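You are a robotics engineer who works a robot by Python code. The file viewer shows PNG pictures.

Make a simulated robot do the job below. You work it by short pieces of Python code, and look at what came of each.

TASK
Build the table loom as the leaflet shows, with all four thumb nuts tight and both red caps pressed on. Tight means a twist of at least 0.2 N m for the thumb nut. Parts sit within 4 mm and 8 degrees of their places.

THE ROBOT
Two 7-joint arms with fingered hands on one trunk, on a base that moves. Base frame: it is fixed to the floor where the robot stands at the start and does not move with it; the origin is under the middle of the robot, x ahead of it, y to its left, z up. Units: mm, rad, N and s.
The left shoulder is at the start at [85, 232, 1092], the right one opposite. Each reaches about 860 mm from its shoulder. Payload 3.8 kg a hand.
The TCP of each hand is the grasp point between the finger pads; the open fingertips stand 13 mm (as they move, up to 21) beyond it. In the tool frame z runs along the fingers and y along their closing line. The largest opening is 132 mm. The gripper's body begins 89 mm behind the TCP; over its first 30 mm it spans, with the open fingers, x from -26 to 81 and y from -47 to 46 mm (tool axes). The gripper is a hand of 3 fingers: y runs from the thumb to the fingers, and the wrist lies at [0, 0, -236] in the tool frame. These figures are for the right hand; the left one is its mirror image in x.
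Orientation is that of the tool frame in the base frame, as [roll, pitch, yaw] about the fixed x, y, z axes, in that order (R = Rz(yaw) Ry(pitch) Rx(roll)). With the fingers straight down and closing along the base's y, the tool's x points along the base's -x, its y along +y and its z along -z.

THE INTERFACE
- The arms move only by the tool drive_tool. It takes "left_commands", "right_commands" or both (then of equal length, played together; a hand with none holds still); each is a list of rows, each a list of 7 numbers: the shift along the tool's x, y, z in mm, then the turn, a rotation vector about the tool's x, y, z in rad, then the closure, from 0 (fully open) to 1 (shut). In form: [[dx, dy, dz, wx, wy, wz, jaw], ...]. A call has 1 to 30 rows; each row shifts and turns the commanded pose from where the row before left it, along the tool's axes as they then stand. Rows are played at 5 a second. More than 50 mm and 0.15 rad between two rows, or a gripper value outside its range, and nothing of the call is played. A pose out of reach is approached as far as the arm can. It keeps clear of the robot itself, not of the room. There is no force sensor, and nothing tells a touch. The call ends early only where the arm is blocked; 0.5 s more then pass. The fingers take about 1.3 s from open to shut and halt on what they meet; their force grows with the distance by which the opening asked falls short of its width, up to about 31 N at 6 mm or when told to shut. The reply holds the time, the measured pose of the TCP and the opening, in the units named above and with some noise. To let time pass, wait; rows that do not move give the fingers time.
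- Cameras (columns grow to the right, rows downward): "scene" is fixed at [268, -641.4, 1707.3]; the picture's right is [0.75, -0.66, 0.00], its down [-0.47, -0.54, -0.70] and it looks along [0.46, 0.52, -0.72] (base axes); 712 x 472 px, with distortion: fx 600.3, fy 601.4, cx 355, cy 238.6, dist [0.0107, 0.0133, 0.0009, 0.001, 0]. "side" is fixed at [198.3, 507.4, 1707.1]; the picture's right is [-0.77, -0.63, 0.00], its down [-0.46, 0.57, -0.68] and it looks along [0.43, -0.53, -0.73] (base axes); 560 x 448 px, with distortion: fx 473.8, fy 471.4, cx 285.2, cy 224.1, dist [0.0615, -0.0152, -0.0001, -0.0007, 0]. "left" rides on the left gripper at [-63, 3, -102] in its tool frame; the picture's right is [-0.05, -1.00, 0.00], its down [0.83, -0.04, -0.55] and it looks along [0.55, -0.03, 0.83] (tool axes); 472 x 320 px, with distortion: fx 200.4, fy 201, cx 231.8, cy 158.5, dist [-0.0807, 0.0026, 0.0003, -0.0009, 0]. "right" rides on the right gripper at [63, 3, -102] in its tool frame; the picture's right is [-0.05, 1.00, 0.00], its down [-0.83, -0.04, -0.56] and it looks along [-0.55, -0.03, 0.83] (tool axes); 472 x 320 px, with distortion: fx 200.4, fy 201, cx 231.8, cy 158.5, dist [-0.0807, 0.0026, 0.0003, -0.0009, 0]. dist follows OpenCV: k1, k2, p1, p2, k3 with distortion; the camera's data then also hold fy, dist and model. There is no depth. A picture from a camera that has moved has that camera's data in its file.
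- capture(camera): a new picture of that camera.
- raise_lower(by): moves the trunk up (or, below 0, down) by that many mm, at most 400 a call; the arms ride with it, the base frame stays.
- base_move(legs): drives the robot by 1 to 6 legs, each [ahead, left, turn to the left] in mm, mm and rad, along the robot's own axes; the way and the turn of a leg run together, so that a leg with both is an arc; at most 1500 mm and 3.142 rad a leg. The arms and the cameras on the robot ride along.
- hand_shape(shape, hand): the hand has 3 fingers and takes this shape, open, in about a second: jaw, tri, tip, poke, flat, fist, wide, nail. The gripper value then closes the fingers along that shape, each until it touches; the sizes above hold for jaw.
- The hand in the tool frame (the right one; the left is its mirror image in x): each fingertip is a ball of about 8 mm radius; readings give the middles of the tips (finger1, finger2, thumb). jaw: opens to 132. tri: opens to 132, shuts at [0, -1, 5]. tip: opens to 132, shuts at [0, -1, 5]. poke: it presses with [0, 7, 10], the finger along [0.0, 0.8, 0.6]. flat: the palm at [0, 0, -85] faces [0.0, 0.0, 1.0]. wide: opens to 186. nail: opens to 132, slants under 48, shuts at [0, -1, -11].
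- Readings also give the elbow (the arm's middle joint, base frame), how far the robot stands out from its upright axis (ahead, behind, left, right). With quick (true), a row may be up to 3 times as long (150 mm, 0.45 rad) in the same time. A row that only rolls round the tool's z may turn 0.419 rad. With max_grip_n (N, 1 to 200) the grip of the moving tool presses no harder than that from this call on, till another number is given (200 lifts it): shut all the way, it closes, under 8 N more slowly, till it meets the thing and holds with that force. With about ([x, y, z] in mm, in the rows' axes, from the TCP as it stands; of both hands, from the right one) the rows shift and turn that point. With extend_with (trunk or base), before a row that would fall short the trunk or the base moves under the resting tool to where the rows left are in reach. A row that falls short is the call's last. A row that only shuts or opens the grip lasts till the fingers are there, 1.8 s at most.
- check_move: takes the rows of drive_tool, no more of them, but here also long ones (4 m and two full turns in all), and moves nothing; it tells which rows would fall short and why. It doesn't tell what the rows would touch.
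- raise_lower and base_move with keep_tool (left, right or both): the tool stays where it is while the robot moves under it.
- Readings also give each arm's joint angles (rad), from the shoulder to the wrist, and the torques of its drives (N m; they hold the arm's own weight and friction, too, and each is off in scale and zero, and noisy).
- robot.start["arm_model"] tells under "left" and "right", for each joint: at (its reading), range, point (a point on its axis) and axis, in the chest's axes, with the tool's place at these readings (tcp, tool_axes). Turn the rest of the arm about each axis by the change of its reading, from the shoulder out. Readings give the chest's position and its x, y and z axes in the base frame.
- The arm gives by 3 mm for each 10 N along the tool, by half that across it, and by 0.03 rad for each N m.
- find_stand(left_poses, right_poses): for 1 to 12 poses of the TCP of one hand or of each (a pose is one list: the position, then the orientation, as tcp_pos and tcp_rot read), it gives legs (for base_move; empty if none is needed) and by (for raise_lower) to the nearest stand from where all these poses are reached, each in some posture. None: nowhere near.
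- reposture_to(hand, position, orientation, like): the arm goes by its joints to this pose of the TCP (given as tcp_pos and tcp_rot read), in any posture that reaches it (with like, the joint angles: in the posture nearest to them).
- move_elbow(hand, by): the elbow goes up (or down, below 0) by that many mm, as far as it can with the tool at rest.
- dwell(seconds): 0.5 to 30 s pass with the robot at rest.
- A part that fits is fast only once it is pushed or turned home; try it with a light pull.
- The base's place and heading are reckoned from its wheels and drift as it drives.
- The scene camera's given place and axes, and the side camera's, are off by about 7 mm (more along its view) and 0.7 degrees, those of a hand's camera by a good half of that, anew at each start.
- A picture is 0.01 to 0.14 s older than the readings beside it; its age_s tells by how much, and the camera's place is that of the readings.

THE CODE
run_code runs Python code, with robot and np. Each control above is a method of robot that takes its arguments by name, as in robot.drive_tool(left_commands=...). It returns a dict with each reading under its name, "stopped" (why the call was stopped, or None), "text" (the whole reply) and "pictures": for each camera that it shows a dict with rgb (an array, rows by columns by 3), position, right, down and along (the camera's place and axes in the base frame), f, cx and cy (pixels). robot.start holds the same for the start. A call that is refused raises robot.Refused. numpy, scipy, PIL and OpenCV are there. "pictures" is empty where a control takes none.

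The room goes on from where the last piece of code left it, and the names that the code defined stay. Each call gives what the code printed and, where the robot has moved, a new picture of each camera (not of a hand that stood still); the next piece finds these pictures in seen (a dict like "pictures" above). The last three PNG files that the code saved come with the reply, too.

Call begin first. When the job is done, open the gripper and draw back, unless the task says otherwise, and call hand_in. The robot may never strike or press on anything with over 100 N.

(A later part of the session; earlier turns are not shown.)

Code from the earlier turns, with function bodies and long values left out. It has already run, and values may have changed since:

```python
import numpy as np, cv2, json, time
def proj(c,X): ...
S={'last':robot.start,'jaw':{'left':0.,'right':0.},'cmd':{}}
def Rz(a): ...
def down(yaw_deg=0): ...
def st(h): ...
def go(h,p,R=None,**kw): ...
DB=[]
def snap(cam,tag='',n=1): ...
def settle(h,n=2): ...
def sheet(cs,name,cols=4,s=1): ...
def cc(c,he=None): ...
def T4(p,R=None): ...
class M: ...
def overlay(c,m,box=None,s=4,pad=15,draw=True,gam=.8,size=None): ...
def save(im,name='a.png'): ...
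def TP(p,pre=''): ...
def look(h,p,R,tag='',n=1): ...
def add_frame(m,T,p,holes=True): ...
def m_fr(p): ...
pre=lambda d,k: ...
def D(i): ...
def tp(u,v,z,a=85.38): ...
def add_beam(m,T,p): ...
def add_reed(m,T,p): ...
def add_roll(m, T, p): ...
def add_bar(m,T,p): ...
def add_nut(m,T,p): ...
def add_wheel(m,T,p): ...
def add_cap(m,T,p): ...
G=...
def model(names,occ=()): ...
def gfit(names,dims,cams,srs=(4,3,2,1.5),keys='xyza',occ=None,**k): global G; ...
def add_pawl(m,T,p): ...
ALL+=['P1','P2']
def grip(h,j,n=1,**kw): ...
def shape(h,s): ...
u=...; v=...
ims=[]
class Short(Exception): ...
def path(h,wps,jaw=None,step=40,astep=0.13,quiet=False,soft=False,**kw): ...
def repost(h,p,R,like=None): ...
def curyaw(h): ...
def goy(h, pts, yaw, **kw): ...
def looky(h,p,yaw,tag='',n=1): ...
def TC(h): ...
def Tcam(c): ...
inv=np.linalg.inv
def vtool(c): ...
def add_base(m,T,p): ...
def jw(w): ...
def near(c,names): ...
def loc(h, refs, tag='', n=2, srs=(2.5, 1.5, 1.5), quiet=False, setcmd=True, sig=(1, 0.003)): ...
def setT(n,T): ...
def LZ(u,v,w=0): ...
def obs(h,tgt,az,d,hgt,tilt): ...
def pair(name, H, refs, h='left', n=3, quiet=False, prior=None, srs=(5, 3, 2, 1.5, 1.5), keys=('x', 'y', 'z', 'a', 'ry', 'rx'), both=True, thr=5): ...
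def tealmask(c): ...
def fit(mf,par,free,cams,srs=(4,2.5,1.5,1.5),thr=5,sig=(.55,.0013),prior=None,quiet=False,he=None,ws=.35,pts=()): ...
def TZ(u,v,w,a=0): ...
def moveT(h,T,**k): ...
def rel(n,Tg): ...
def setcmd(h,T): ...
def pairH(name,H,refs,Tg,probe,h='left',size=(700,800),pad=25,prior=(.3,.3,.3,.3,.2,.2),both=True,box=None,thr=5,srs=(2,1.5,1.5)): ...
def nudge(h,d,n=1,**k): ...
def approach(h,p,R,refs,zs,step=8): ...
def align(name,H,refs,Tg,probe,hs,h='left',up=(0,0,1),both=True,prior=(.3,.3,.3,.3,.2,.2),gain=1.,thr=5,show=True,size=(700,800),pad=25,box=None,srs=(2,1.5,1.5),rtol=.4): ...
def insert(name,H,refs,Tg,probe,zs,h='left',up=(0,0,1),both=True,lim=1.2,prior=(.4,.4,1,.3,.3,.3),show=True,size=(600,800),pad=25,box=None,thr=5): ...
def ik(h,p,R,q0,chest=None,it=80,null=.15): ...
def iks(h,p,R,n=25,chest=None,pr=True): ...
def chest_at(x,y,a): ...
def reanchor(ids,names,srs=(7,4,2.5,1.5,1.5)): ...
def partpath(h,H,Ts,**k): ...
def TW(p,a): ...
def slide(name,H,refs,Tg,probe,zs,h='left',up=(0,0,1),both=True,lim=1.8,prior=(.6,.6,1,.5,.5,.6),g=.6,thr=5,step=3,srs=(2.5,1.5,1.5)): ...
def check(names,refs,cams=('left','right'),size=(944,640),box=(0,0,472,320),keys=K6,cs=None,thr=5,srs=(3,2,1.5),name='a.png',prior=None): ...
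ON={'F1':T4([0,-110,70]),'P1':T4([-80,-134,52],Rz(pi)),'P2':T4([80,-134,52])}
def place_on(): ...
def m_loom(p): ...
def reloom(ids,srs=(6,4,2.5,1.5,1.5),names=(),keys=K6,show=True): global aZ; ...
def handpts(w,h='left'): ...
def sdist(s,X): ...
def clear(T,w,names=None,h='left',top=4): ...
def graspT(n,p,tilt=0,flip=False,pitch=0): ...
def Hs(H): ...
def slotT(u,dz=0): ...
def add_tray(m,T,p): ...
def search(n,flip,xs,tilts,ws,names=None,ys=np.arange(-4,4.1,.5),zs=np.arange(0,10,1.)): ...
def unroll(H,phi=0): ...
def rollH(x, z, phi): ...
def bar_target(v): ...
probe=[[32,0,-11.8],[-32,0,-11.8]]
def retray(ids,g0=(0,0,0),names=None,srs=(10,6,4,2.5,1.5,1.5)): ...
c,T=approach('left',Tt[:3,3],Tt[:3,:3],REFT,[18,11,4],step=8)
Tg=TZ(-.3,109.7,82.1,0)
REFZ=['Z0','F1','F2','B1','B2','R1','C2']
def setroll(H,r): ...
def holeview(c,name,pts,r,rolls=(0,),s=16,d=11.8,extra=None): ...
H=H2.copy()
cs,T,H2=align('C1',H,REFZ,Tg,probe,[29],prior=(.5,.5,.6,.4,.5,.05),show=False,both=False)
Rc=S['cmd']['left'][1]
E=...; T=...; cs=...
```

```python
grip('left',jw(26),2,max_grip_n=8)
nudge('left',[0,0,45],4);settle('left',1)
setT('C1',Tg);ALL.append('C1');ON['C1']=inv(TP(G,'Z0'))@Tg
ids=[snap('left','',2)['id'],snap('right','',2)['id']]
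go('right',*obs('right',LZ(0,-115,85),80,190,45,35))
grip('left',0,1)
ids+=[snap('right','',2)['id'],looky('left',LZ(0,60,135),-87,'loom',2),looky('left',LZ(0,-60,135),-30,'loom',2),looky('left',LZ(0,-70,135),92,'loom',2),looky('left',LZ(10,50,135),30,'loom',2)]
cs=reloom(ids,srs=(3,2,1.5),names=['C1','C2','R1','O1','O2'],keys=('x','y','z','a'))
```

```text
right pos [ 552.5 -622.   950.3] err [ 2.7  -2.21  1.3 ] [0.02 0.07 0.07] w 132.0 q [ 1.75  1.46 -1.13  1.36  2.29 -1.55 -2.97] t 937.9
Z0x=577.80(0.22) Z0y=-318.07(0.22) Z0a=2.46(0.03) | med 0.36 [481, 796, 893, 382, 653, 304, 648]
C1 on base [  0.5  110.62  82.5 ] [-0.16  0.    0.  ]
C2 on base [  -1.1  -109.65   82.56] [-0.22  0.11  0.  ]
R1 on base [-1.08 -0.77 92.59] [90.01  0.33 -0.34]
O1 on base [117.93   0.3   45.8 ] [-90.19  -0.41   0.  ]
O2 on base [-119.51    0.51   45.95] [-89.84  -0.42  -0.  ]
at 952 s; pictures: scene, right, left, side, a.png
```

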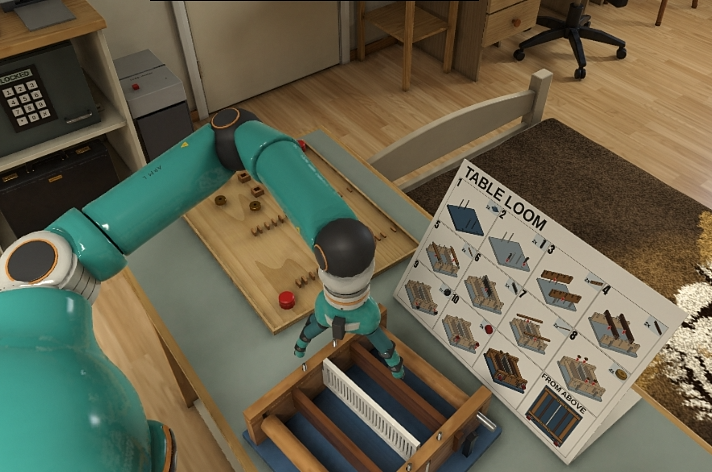

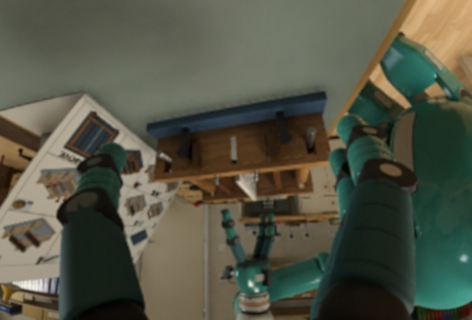

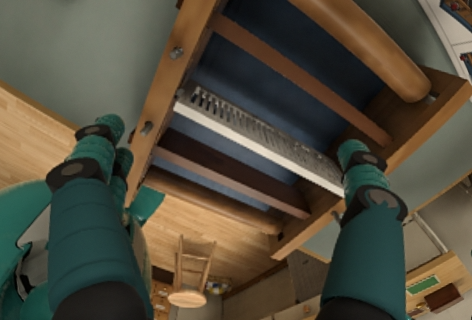

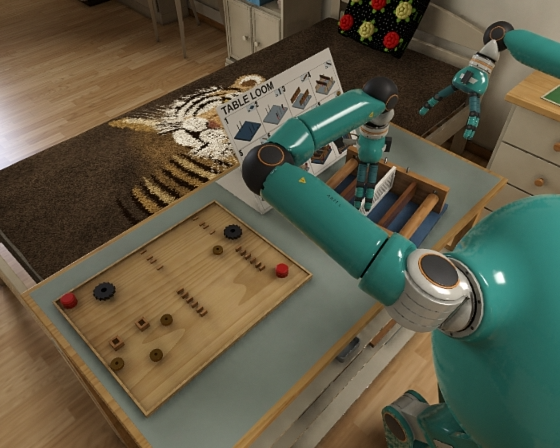

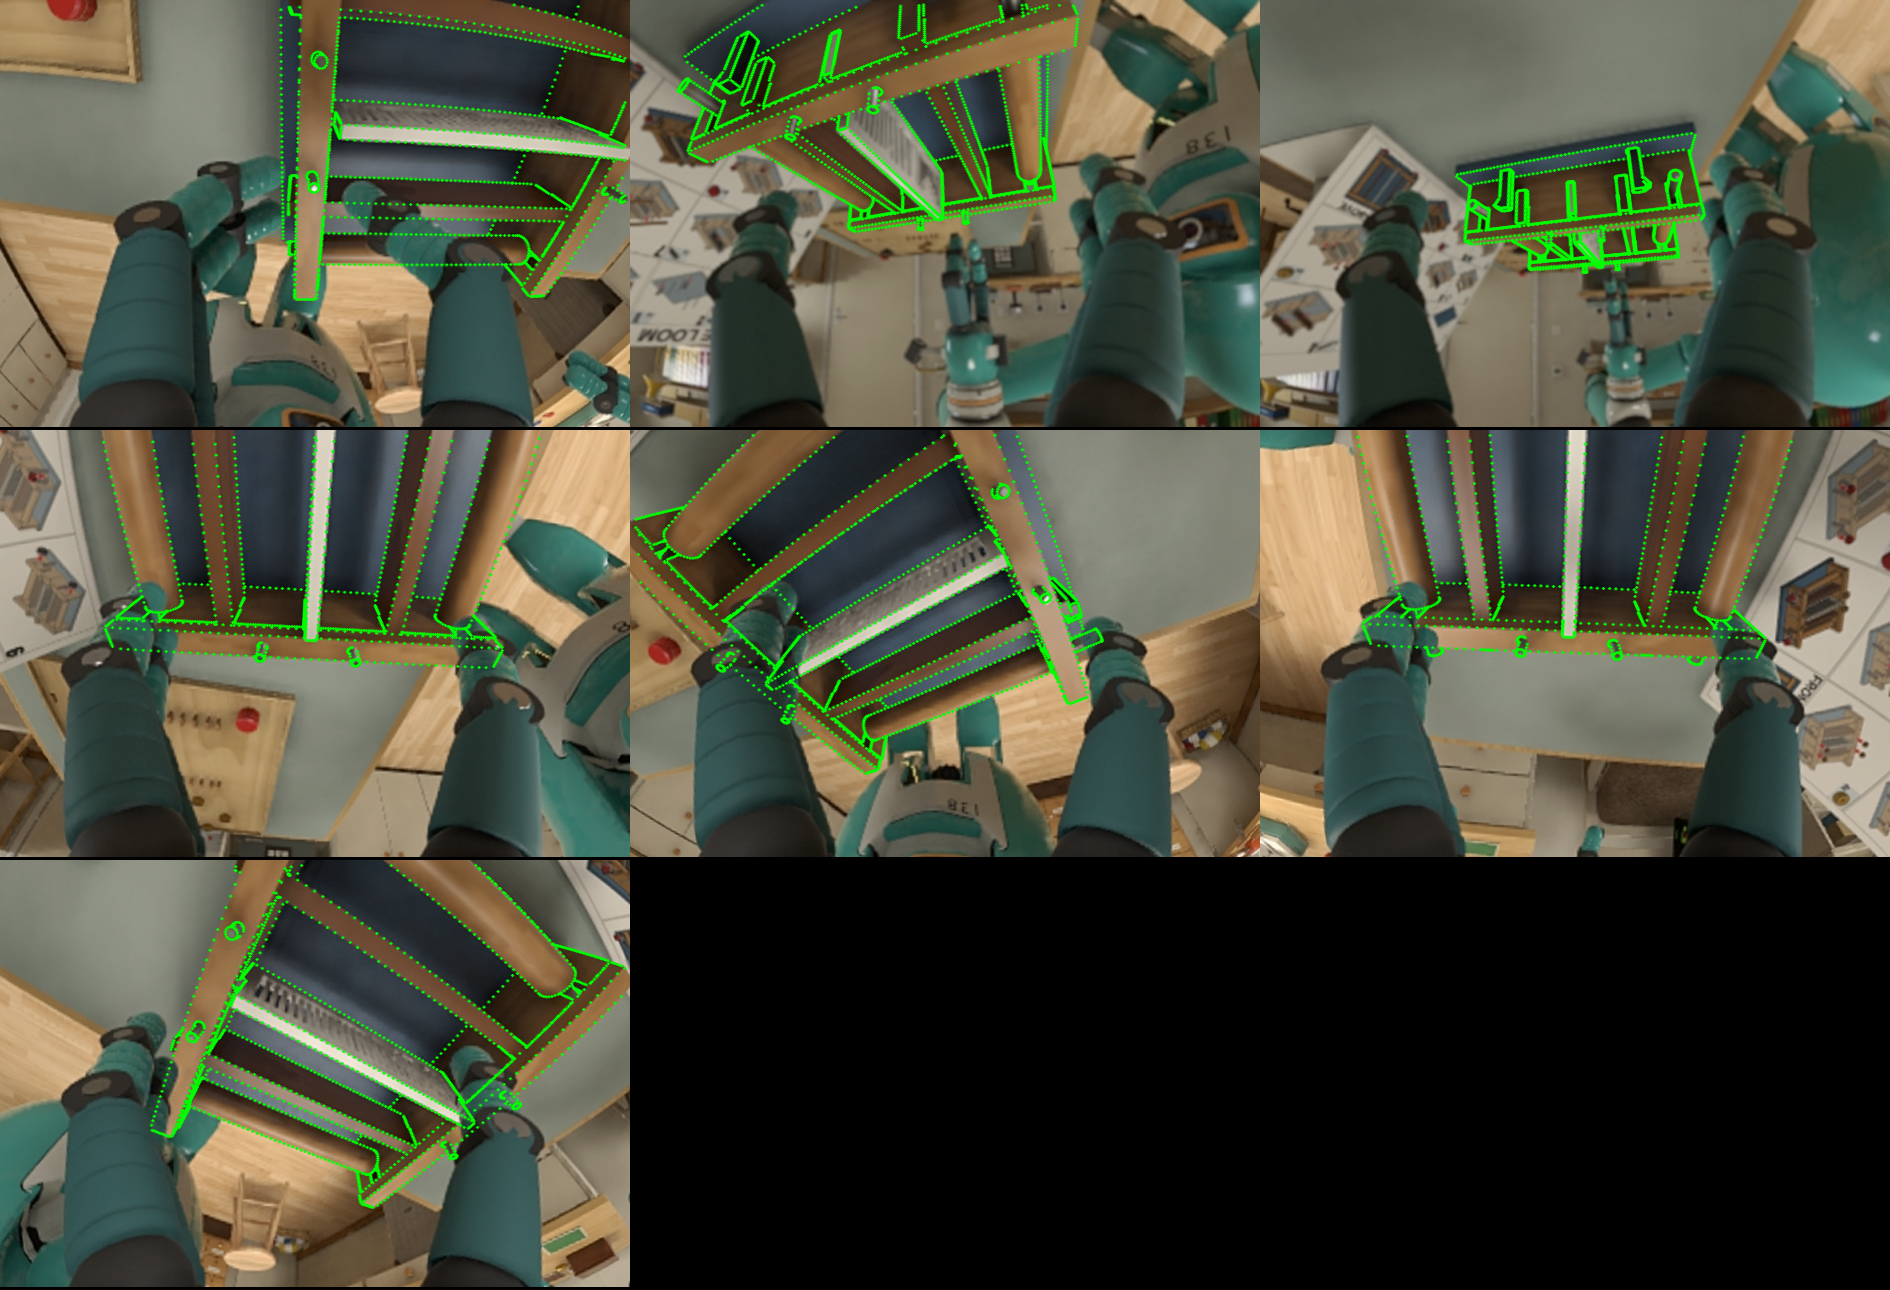

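```python
SK={(-1,-1):'sa',(1,-1):'sb',(-1,1):'sc',(1,1):'sd'}
for k in SK.values(): G[k+'u']=0.;G[k+'v']=0.
def m_base(p,m=None):
    m=m or M();T=TP(p)
    m.sbox(T,(-p['L'],-p['Wr'],-16),(p['L'],p['Wl'],0))
    m.poly(T,[(-p['L'],-p['Wr'],0),(p['L'],-p['Wr'],0),(p['L'],p['Wl'],0),(-p['L'],p['Wl'],0)],n=30)
    for a in(-1,1):
        for b in(-1,1):
            u,v=a*32+p[SK[a,b]+'u'],b*110+p[SK[a,b]+'v']
            m.cyl(T,(u,v,80),(u,v,p['sh']),p['sr'],n=6,ends=(0,1),nc=10)
    return m
def stud(a,b,w=0): return np.array([a*32+G[SK[a,b]+'u'],b*110+G[SK[a,b]+'v'],w])
idl=[i for i in ids if DB[i]['cam']=='left']
names=['C1','C2','R1','F1','F2','B1','B2','O1','O2']
free=[n+k for n in names for k in 'xyz']+[k+q for k in SK.values() for q in 'uv']+['sh','sr']
p,cs=fit(model(['Z0']+list(ON)),G,free,[cc(DB[i]) for i in idl],srs=(2.5,1.5,1.5),prior={k:.7 for k in free});p.pop('_dx');G.update(p)
for n in names:
    E=inv(TP(G,'Z0'))@TP(G,n);ON[n]=E;print(n,'on base',E[:3,3])
i1=looky('left',[745,-300,990],175-360,'leaf',3) if False else None
```

```text
C1x=573.65(0.19) C1y=-207.63(0.14) C1z=901.48(0.23) C2x=581.42(0.19) C2y=-427.72(0.14) C2z=901.03(0.21) R1x=576.78(0.13) R1y=-318.99(0.15) R1z=911.09(0.28) F1x=582.30(0.14) F1y=-428.76(0.18) F1z=888.62(0.32) F2x=572.14(0.16) F2y=-209.18(0.13) F2z=888.71(0.28) B1x=515.08(0.19) B1y=-321.28(0.17) B1z=889.03(0.31) B2x=639.42(0.13) B2y=-316.43(0.25) B2z=889.19(0.33) O1x=695.61(0.15) O1y=-312.58(0.23) O1z=864.45(0.25) O2x=458.32(0.22) O2y=-322.75(0.18) O2z=864.53(0.28) sau=-0.08(0.18) sav=-0.22(0.21) sbu=-0.67(0.18) sbv=0.61(0.20) scu=0.89(0.21) scv=0.04(0.17) sdu=0.13(0.16) sdv=-0.52(0.19) sh=97.56(0.26) sr=2.77(0.05) | med 0.25 [533, 398, 672, 315, 668]
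C1 on base [  0.59 110.52  82.48]
C2 on base [  -1.08 -109.7    82.03]
R1 on base [-1.06 -0.88 92.09]
F1 on base [  -0.26 -110.78   69.62]
F2 on base [ -0.98 109.03  69.71]
B1 on base [-62.8   -0.51  70.03]
B2 on base [61.63 -1.01 70.19]
O1 on base [117.94   0.43  45.45]
O2 on base [-119.57    0.46   45.52]
at 952 s; pictures: none, as the robot has not moved
```

```python
goy('left',[[640,-280,1000]],-175,jaw=0)
def lookat(h,tgt,d,az,el,roll=0):
    # tool pose that puts the camera at distance d from tgt, looking along azimuth az and elevation el (down positive)
    a,e=np.radians([az,el]);f=np.array([np.cos(a)*np.cos(e),np.sin(a)*np.cos(e),-np.sin(e)])
    r=np.array([-np.sin(a),np.cos(a),0]);dn=np.cross(f,r)
    Rc=np.c_[r,dn,f]@Rz(np.radians(roll));Tc=T4(np.array(tgt)-d*f,Rc);Tt=Tc@inv(TC(h));return Tt[:3,3],Tt[:3,:3]
print(TC('left'))
for tgt in([835,-215,880],[835,-330,880]):
    p,R=lookat('left',tgt,150,-4,40);print(p,R[:,2],R[:,0])
```

```text
left pos [ 641.6 -279.1 1000.4] err [1.6 0.9 0.4] [-0.16  0.1   0.04] w 132.0 q [ 2.09  0.84 -1.13  1.59 -1.37  1.8  -3.01] t 958.1
[[  -0.04    0.83    0.56  -62.96]
 [  -1.     -0.04   -0.02    4.12]
 [   0.     -0.56    0.83 -102.83]
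 [   0.      0.      0.      1.  ]]
[ 809.43 -211.79  895.17] [ 0.28 -0.02 -0.96] [ 0.95 -0.11  0.28]
[ 809.43 -326.79  895.17] [ 0.28 -0.02 -0.96] [ 0.95 -0.11  0.28]
at 958 s; pictures: scene, left, side
```

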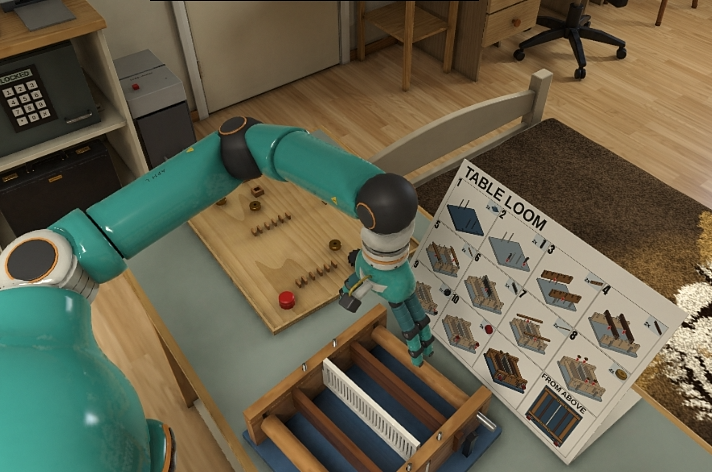

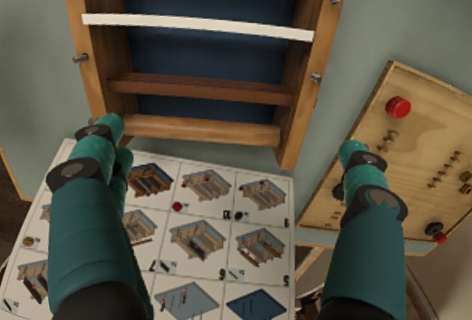

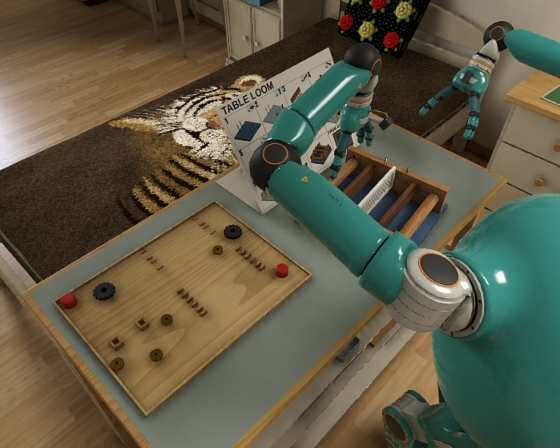

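```python
lid=[]
for tgt in([832,-205,875],[825,-300,875],[818,-400,875],[850,-480,950]):
    p,R=lookat('left',tgt,168,-4,40)
    lid.append(look('left',p,R,'leaf',4))
ims=[cv2.resize(cv2.rotate(DB[i]['rgb'][50:270,130:340],cv2.ROTATE_180),None,fx=4.3,fy=4.3,interpolation=cv2.INTER_LANCZOS4) for i in lid]
save(np.hstack(ims[:2]),'a.png');save(np.hstack(ims[2:]),'b.png')
```

```text
NOTE ['left hand out of reach, approached as far as the arm can: row 1 (row 1: joint 6, 7 at its end (1 is at the shoulder); short by 27.0 mm and 0.052 rad)']
STOPPED None
left pos [ 650.4 -273.4  993.9] err [0. 0. 0.] [0. 0. 0.] w 132.0 q [ 1.91  0.75 -0.84  1.6  -1.57  2.   -3.01] t 958.9
Traceback (most recent call last):
  File "code133", line 4, in <module>
    lid.append(look('left',p,R,'leaf',4))
               ~~~~^^^^^^^^^^^^^^^^^^^^^
  File "code19", line 6, in look
    go(h,p,R,quiet=True);settle(h,1);c=snap(h,tag,n);learn(h);return c['id']
    ~~^^^^^^^^^^^^^^^^^^
  File "code4", line 55, in go
    def go(h,p,R=None,**kw): return path(h,[(p,R)],**kw)
                                    ~~~~^^^^^^^^^^^^^^^^
  File "code28", line 8, in path
    if S['bad'] and not soft: raise Short(h)
                              ^^^^^^^^^^^^^^
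Short: left
at 959 s; pictures: scene, left, side
```

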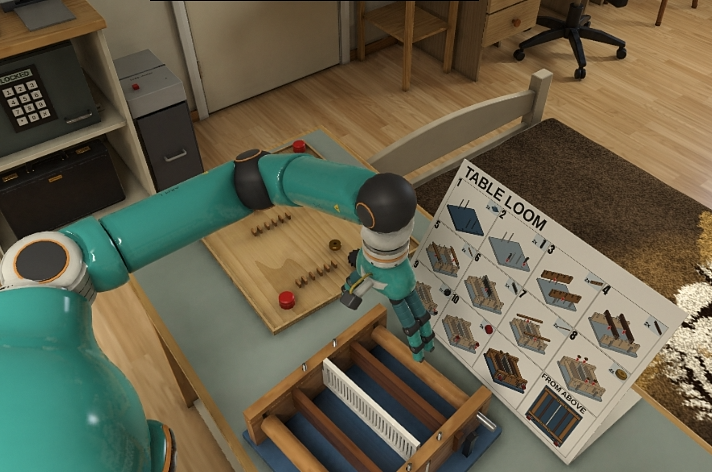

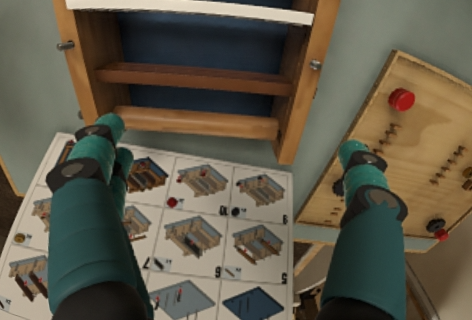

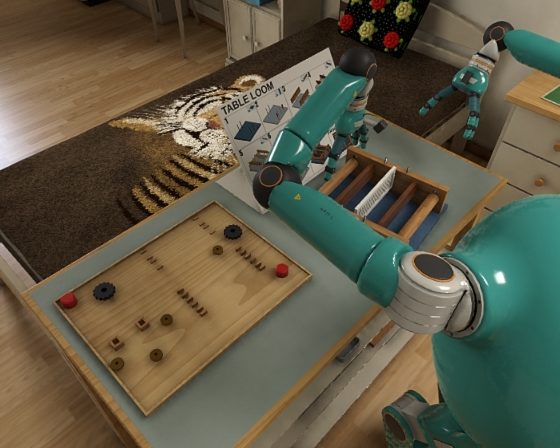

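```python
go('left',[650,-275,1000],down(-165))
goy('left',[[700,-200,1000]],165)
lid=[]
for tgt in([832,-205,875],[825,-300,875],[818,-390,875]):
    p,R=lookat('left',tgt,168,-10,40,roll=0)
    try: lid.append(look('left',p,R,'leaf',4))
    except Short: break
    st('left')
ims=[cv2.resize(cv2.rotate(DB[i]['rgb'][50:270,130:340],cv2.ROTATE_180),None,fx=4.3,fy=4.3,interpolation=cv2.INTER_LANCZOS4) for i in lid]
save(np.hstack(ims[:2]),'a.png')
if len(ims)>2: save(np.hstack(ims[2:]),'b.png')
```

```text
left pos [ 649.7 -274.7  999.2] err [-0.3  0.3 -0.8] [ 0.32 -0.39 -0.1 ] w 132.0 q [ 2.    0.79 -0.96  1.57 -1.48  1.93 -2.85] t 959.8
left pos [ 700.1 -200.8  998.8] err [ 0.1 -0.8 -1.2] [ 0.03 -0.25 -0.53] w 132.0 q [ 2.4   1.1  -1.66  1.59 -1.14  1.53  2.61] t 969.7
left pos [ 793.  -197.6  903. ] err [-0.24 -0.64  0.95] [ 0.21 -0.04 -0.48] w 132.0 q [ 2.25  1.1  -1.74  1.61 -1.51  1.23  2.69] t 971.2
left pos [ 788.1 -291.7  902.6] err [1.33 0.03 0.65] [ 0.1  -0.14 -0.12] w 132.0 q [ 2.27  0.82 -1.72  1.37 -1.47  1.26  2.73] t 972.6
left pos [ 777.7 -382.9  900.2] err [-1.22 -0.87 -1.15] [ 0.15 -0.11 -0.06] w 132.0 q [ 2.27  0.52 -1.68  1.02 -1.44  1.31  2.68] t 973.9
at 974 s; pictures: scene, left, side, a.png, b.png
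```

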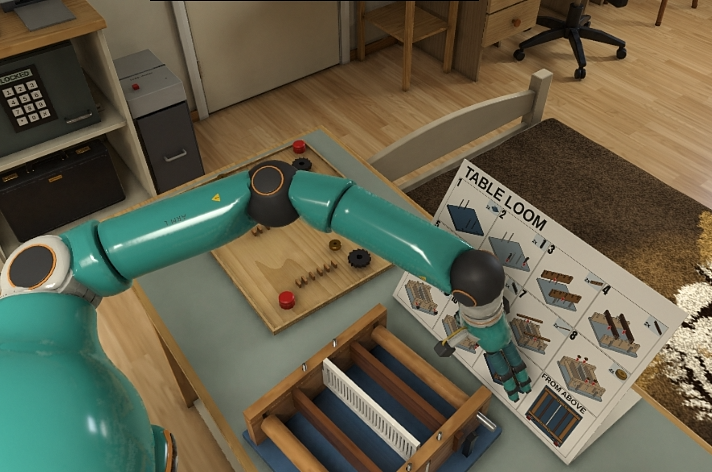

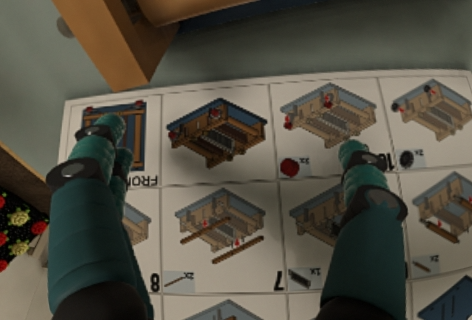

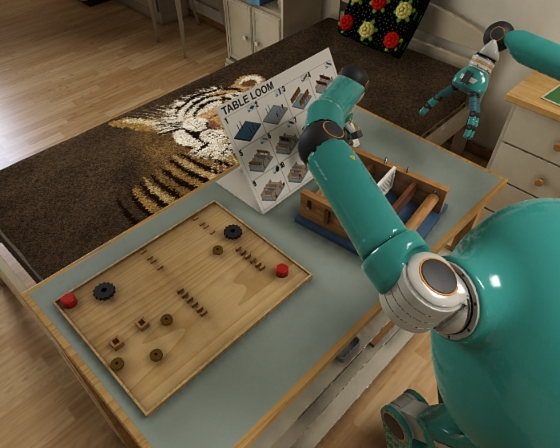

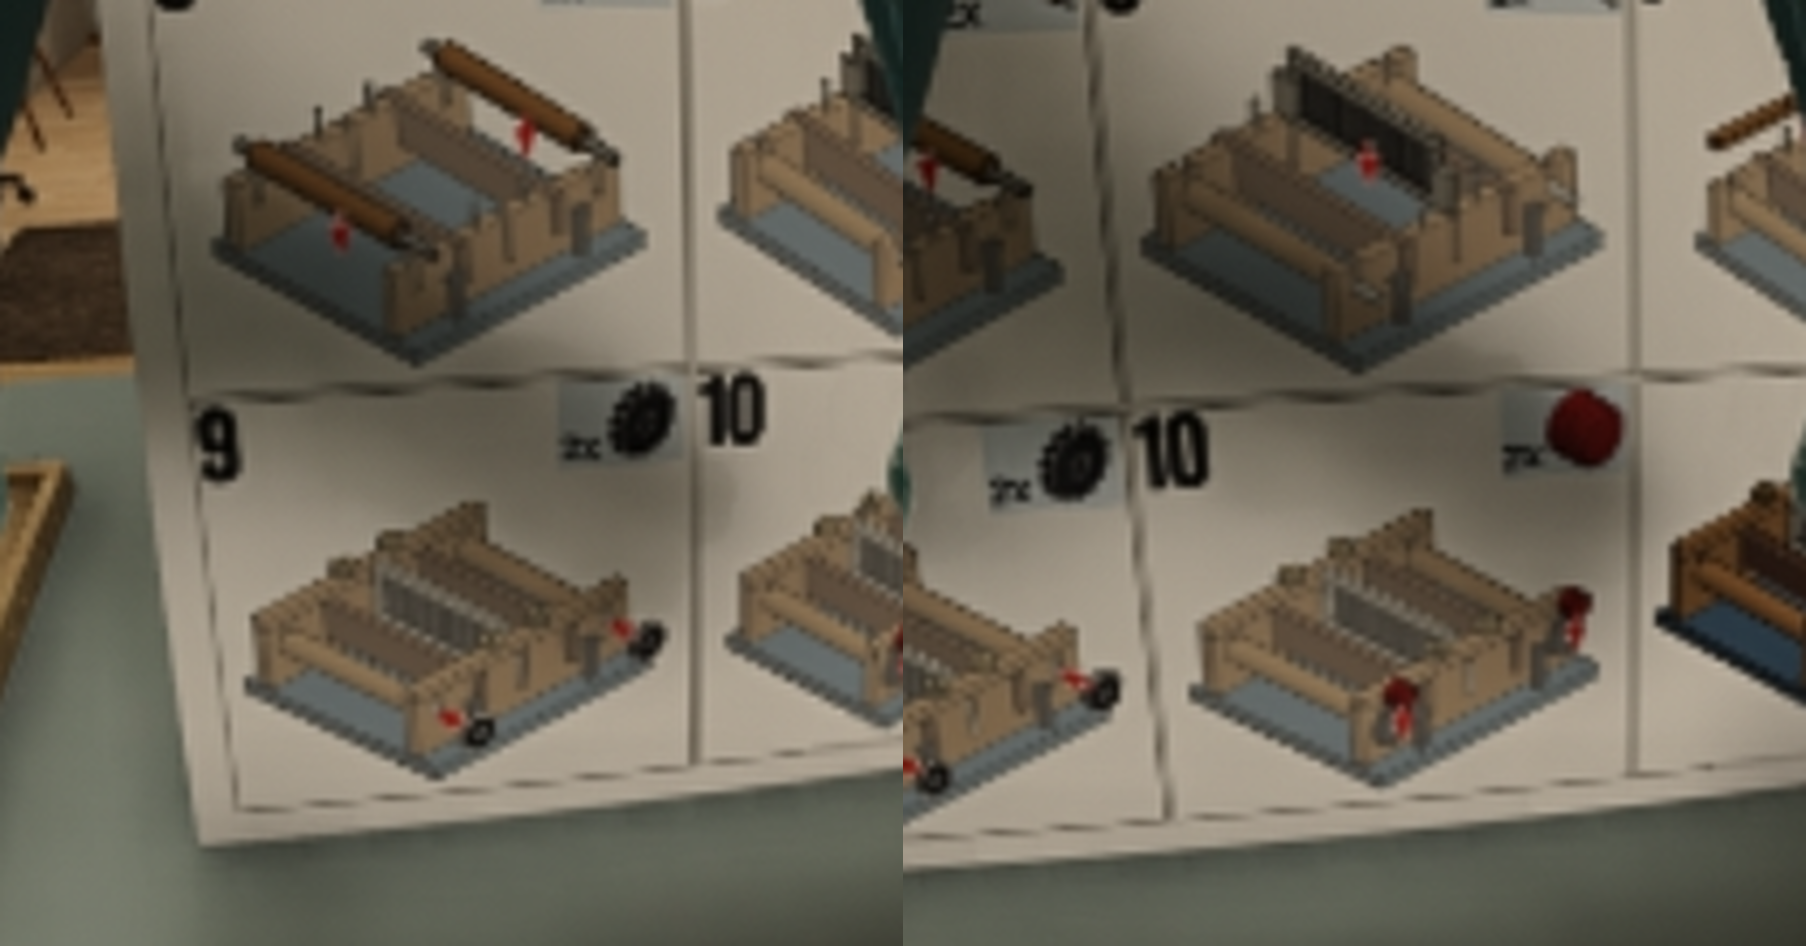

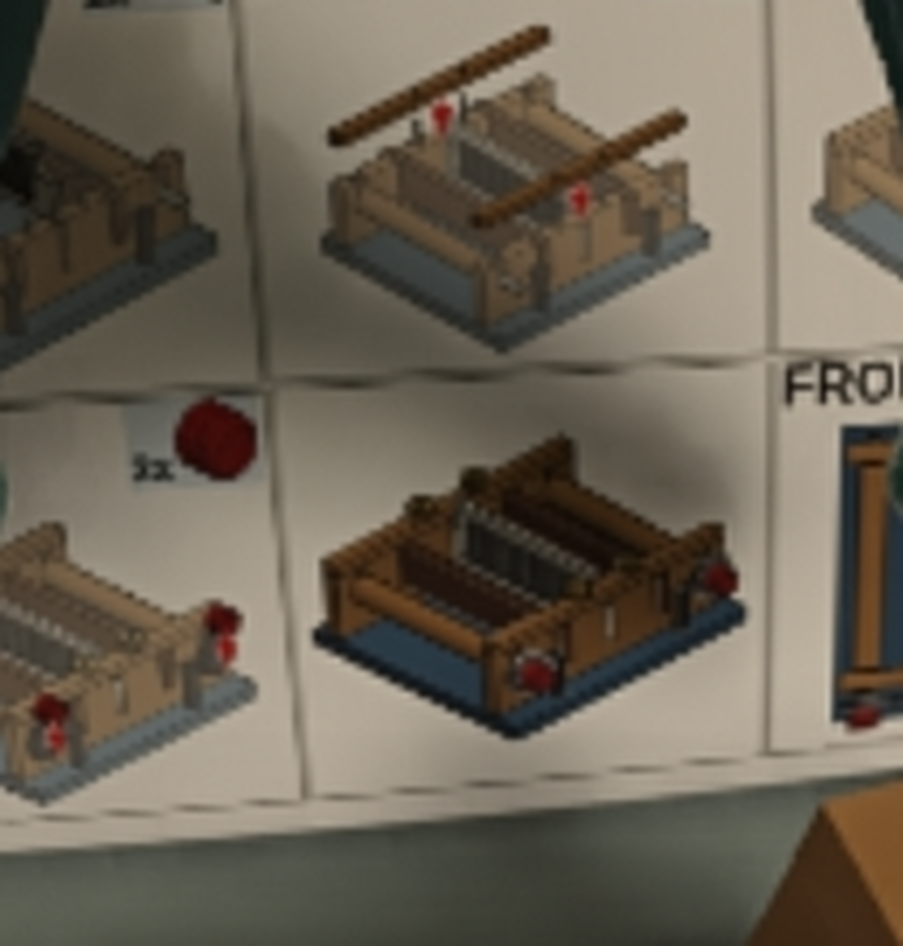

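```python
lid=[]
for tgt,d in(([805,-480,865],168),([850,-480,950],172)):
    p,R=lookat('left',tgt,d,-18,36,roll=0);print(p)
    try: lid.append(look('left',p,R,'leaf',6))
    except Short: break
    st('left')
ims=[cv2.resize(cv2.rotate(DB[i]['rgb'][70:230,160:310],cv2.ROTATE_180),None,fx=6,fy=6,interpolation=cv2.INTER_LANCZOS4) for i in lid]
save((255*(np.hstack(ims)/255.)**.6).astype(np.uint8),'a.png')
```

```text
[ 766.16 -465.89  888.92]
left pos [ 766.3 -467.7  889.4] err [ 0.1  -1.36  0.36] [-0.12 -0.18 -0.06] w 132.0 q [ 2.25  0.26 -1.66  0.69 -1.47  1.26  2.5 ] t 975.2
[ 808.09 -464.89  976.27]
NOTE ['left hand out of reach, approached as far as the arm can: row 2 (row 2: the arm is stretched; short by 8.0 mm and 0.0 rad)']
STOPPED None
left pos [ 789.1 -466.   939.5] err [0. 0. 0.] [0. 0. 0.] w 132.0 q [ 2.26  0.08 -1.44  0.22 -1.59  1.39  2.19] t 976.3
at 976 s; pictures: scene, left, side, a.png
```

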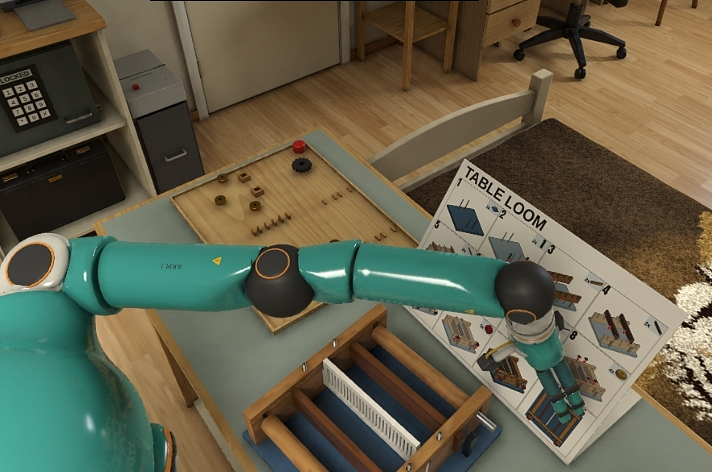

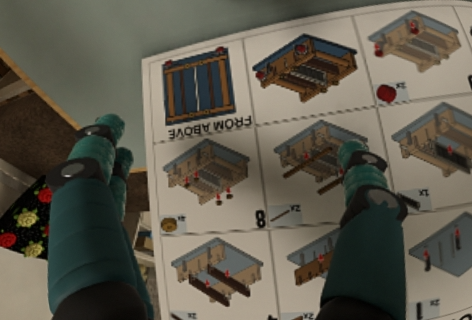

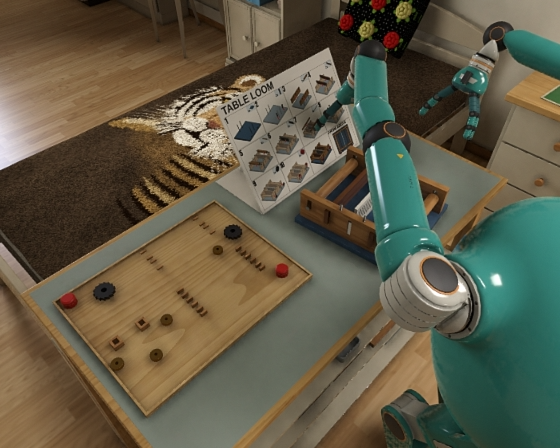

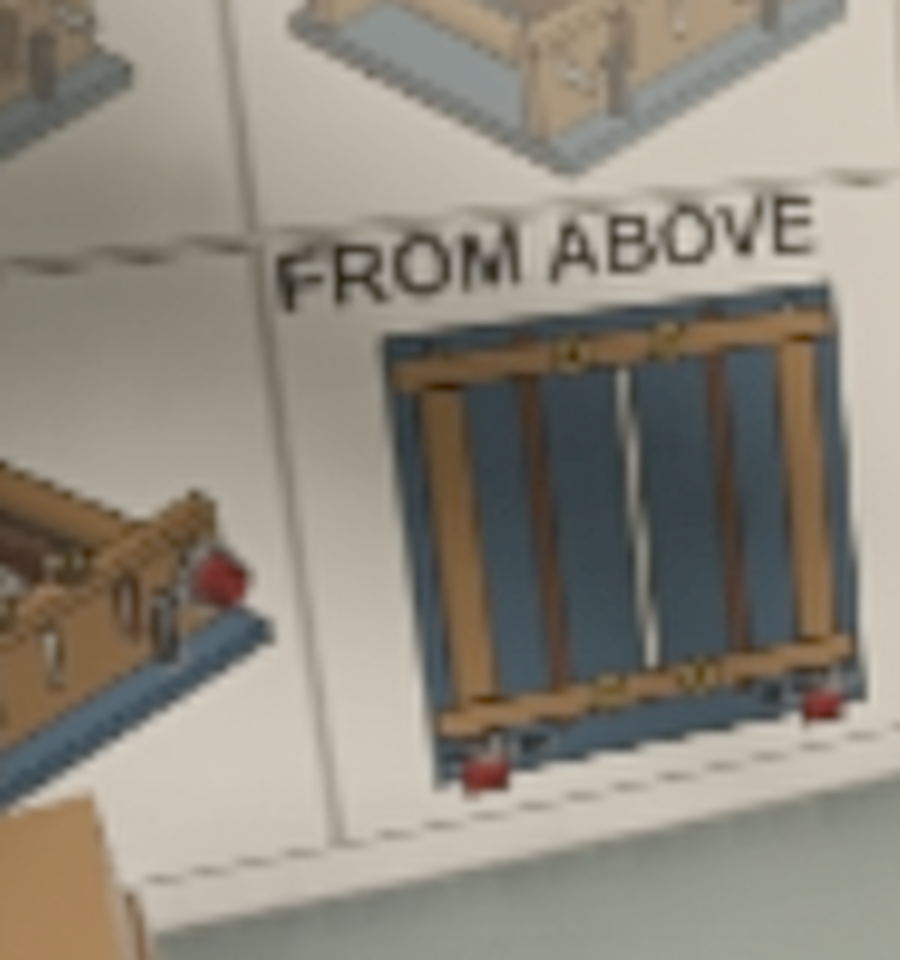

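```python
go('left',[740,-380,960],S['cmd']['left'][1])
go('left',[700,-250,985],down(160))
def nutclear(a,b,wtop,w,yaws=np.arange(-180,180,10),dz=0.5):
    out=[]
    for y in yaws:
        T=TZ(*stud(a,b,wtop+dz))@T4([0,0,0],down(y))
        out.append(clear(T,w,names=['R1','B1','B2','C1','C2'],top=1)[0][0])
    return np.array(out)
for wt in(94.3,97,100,104):
    print(wt,'shut',nutclear(1,-1,wt,14).round(0).astype(int).tolist())
    print(wt,'open',nutclear(1,-1,wt,26).round(0).astype(int).tolist())
print(np.arange(-180,180,10).tolist())
```

```text
left pos [ 740.5 -377.8  959.3] err [ 0.5  2.2 -0.7] [ 0.   -0.    0.06] w 132.0 q [ 2.28  0.66 -1.47  1.3  -1.6   1.44  2.72] t 978.0
left pos [ 701.7 -248.7  985.7] err [1.7 1.3 0.7] [-0.05 -0.04 -0.4 ] w 132.0 q [ 2.24  0.95 -1.37  1.48 -1.28  1.68  2.6 ] t 979.4
94.3 shut [2, 0, 0, 0, 0, 0, 0, 0, 0, 0, 0, 0, 0, 0, 0, 0, 0, 1, 2, 1, 0, -1, -2, -2, 0, 0, 0, -2, -2, 0, 0, 0, 0, 0, 0, 0]
94.3 open [6, 4, 2, 0, 0, 0, -2, -3, -1, 0, 0, 0, 0, 0, 0, 1, 2, 5, 6, 4, 0, -3, -5, -5, -1, -2, -4, -5, -5, -1, 0, 0, 0, 0, 2, 4]
97 shut [4, 3, 3, 3, 3, 3, 2, 2, 2, 2, 2, 2, 2, 2, 3, 3, 3, 3, 4, 3, 3, 1, 0, 0, 2, 2, 2, 0, 0, 1, 2, 2, 2, 2, 2, 3]
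97 open [8, 6, 4, 3, 3, 2, 0, -2, 0, 2, 2, 2, 3, 3, 3, 3, 5, 6, 8, 4, 1, -2, -4, -3, 1, 0, -2, -3, -4, 0, 2, 2, 2, 3, 4, 6]
100 shut [7, 6, 6, 6, 6, 6, 6, 5, 6, 6, 6, 6, 6, 6, 6, 6, 6, 6, 7, 6, 4, 2, 2, 3, 5, 6, 4, 3, 2, 2, 4, 6, 6, 6, 6, 6]
100 open [10, 8, 7, 6, 6, 3, 1, 0, 1, 4, 6, 6, 6, 6, 6, 6, 7, 9, 9, 5, 2, 0, -2, -1, 2, 3, 0, -1, -2, 0, 4, 6, 6, 6, 7, 8]
104 shut [10, 10, 10, 10, 10, 9, 8, 7, 8, 9, 10, 10, 10, 10, 10, 10, 10, 10, 10, 8, 6, 5, 5, 6, 8, 9, 7, 6, 5, 5, 6, 8, 10, 10, 10, 10]
104 open [13, 12, 11, 10, 7, 5, 3, 2, 3, 6, 9, 10, 10, 10, 10, 10, 11, 12, 10, 7, 4, 2, 1, 2, 5, 6, 4, 2, 1, 2, 5, 9, 10, 10, 10, 12]
[-180, -170, -160, -150, -140, -130, -120, -110, -100, -90, -80, -70, -60, -50, -40, -30, -20, -10, 0, 10, 20, 30, 40, 50, 60, 70, 80, 90, 100, 110, 120, 130, 140, 150, 160, 170]
at 979 s; pictures: scene, left, side
```

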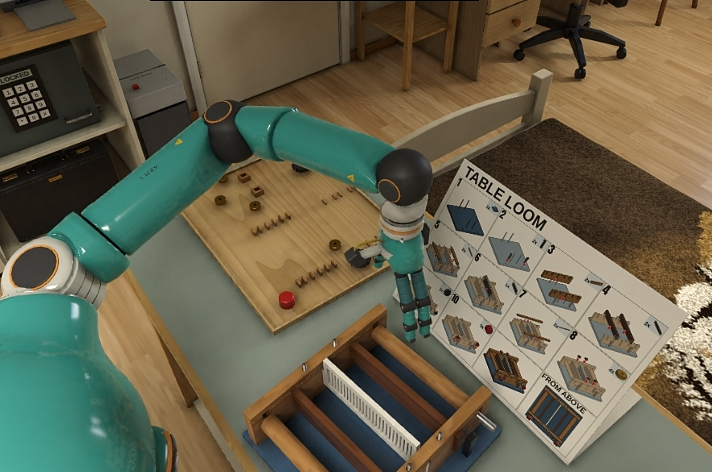

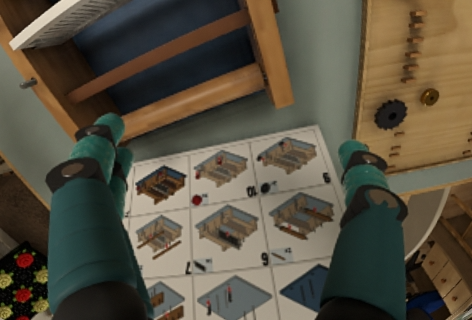

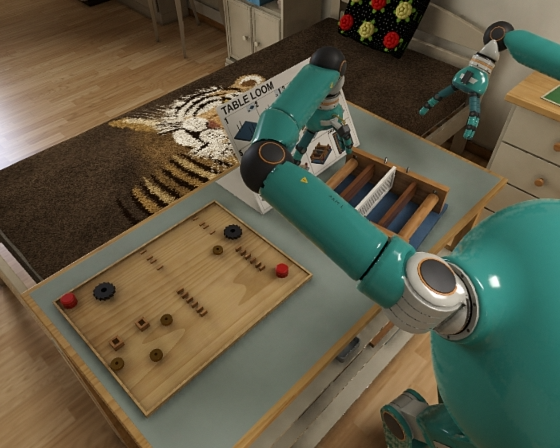

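```python
goy('left',[[720,-60,985],[760,40,930]],20)
n4=TP(G,'N4')[:3,3];print(n4)
p,R=lookat('left',n4-[0,0,6],175,170,32);print(p,R[:,2],clear(T4(p,R),132))
i1=look('left',p,R,'nut',5)
c=cc(DB[i1]);u,v=proj(c,[n4])[0];print(u,v)
sheet([overlay(c,model(['N4'])(G),box=(int(u)-30,int(v)-30,int(u)+30,int(v)+30),size=(900,900),draw=d,gam=.55) for d in(0,1)],'a.png',2)
```

```text
left pos [762.9  41.7 930.1] err [2.9 1.7 0.1] [-0.06  0.1  -0.31] w 132.0 q [ 1.83  1.63 -1.2   1.67 -1.36  1.63 -0.38] t 983.8
[800.42  26.53 820.06]
[848.23  16.66 838.75] [-0.4   0.07 -0.91] [(3.7, 'W2', 'thumb'), (12.6, 'floor', ''), (27.4, 'T0', 'thumb'), (64.2, 'T0', 'finger')]
NOTE ['left hand out of reach, approached as far as the arm can: row 6 (row 6: the arm is stretched; short by 9.0 mm and 0.052 rad)']
STOPPED None
left pos [844.9  17.7 845.6] err [0. 0. 0.] [0. 0. 0.] w 132.0 q [ 1.9   0.8  -1.27  0.14 -1.57  1.95 -1.64] t 985.6
Traceback (most recent call last):
  File "code137", line 4, in <module>
    i1=look('left',p,R,'nut',5)
  File "code19", line 6, in look
    go(h,p,R,quiet=True);settle(h,1);c=snap(h,tag,n);learn(h);return c['id']
    ~~^^^^^^^^^^^^^^^^^^
  File "code4", line 55, in go
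    def go(h,p,R=None,**kw): return path(h,[(p,R)],**kw)
                                    ~~~~^^^^^^^^^^^^^^^^
  File "code28", line 8, in path
    if S['bad'] and not soft: raise Short(h)
                              ^^^^^^^^^^^^^^
Short: left
at 986 s; pictures: scene, left, side
```

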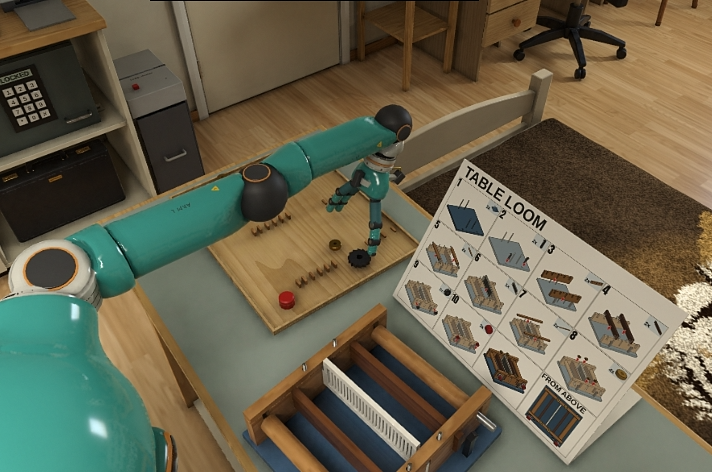

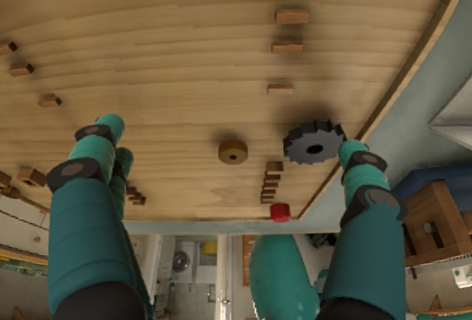

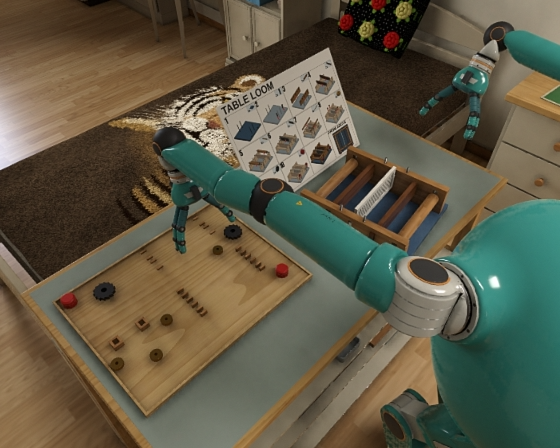

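```python
settle('left',1);c=snap('left','nut',8)
_,cs=fit(model(['T0','N4','W2','K2']),G,[],[cc(c)],srs=(4,2.5,1.5));c=cs[0]
ims=[]
for n,r in(('N4',22),('W2',36)):
    u,v=proj(c,[TP(G,n)[:3,3]-[0,0,6]])[0]
    ims+=[overlay(c,model([n])(G),box=(int(u)-r,int(v)-r,int(u)+r,int(v)+r),size=(640,640),draw=d,gam=.5) for d in(0,1)]
sheet(ims,'a.png',2)
go('left',[820,25,900],down(0))
```

```text
| med 0.32 [297]
left pos [818.1  26.5 898. ] err [-1.9  1.5 -2. ] [ 0.09 -0.46  0.21] w 132.0 q [ 1.68  1.43 -1.02  1.42 -1.51  1.68 -0.81] t 987.5
at 988 s; pictures: scene, left, side, a.png
```

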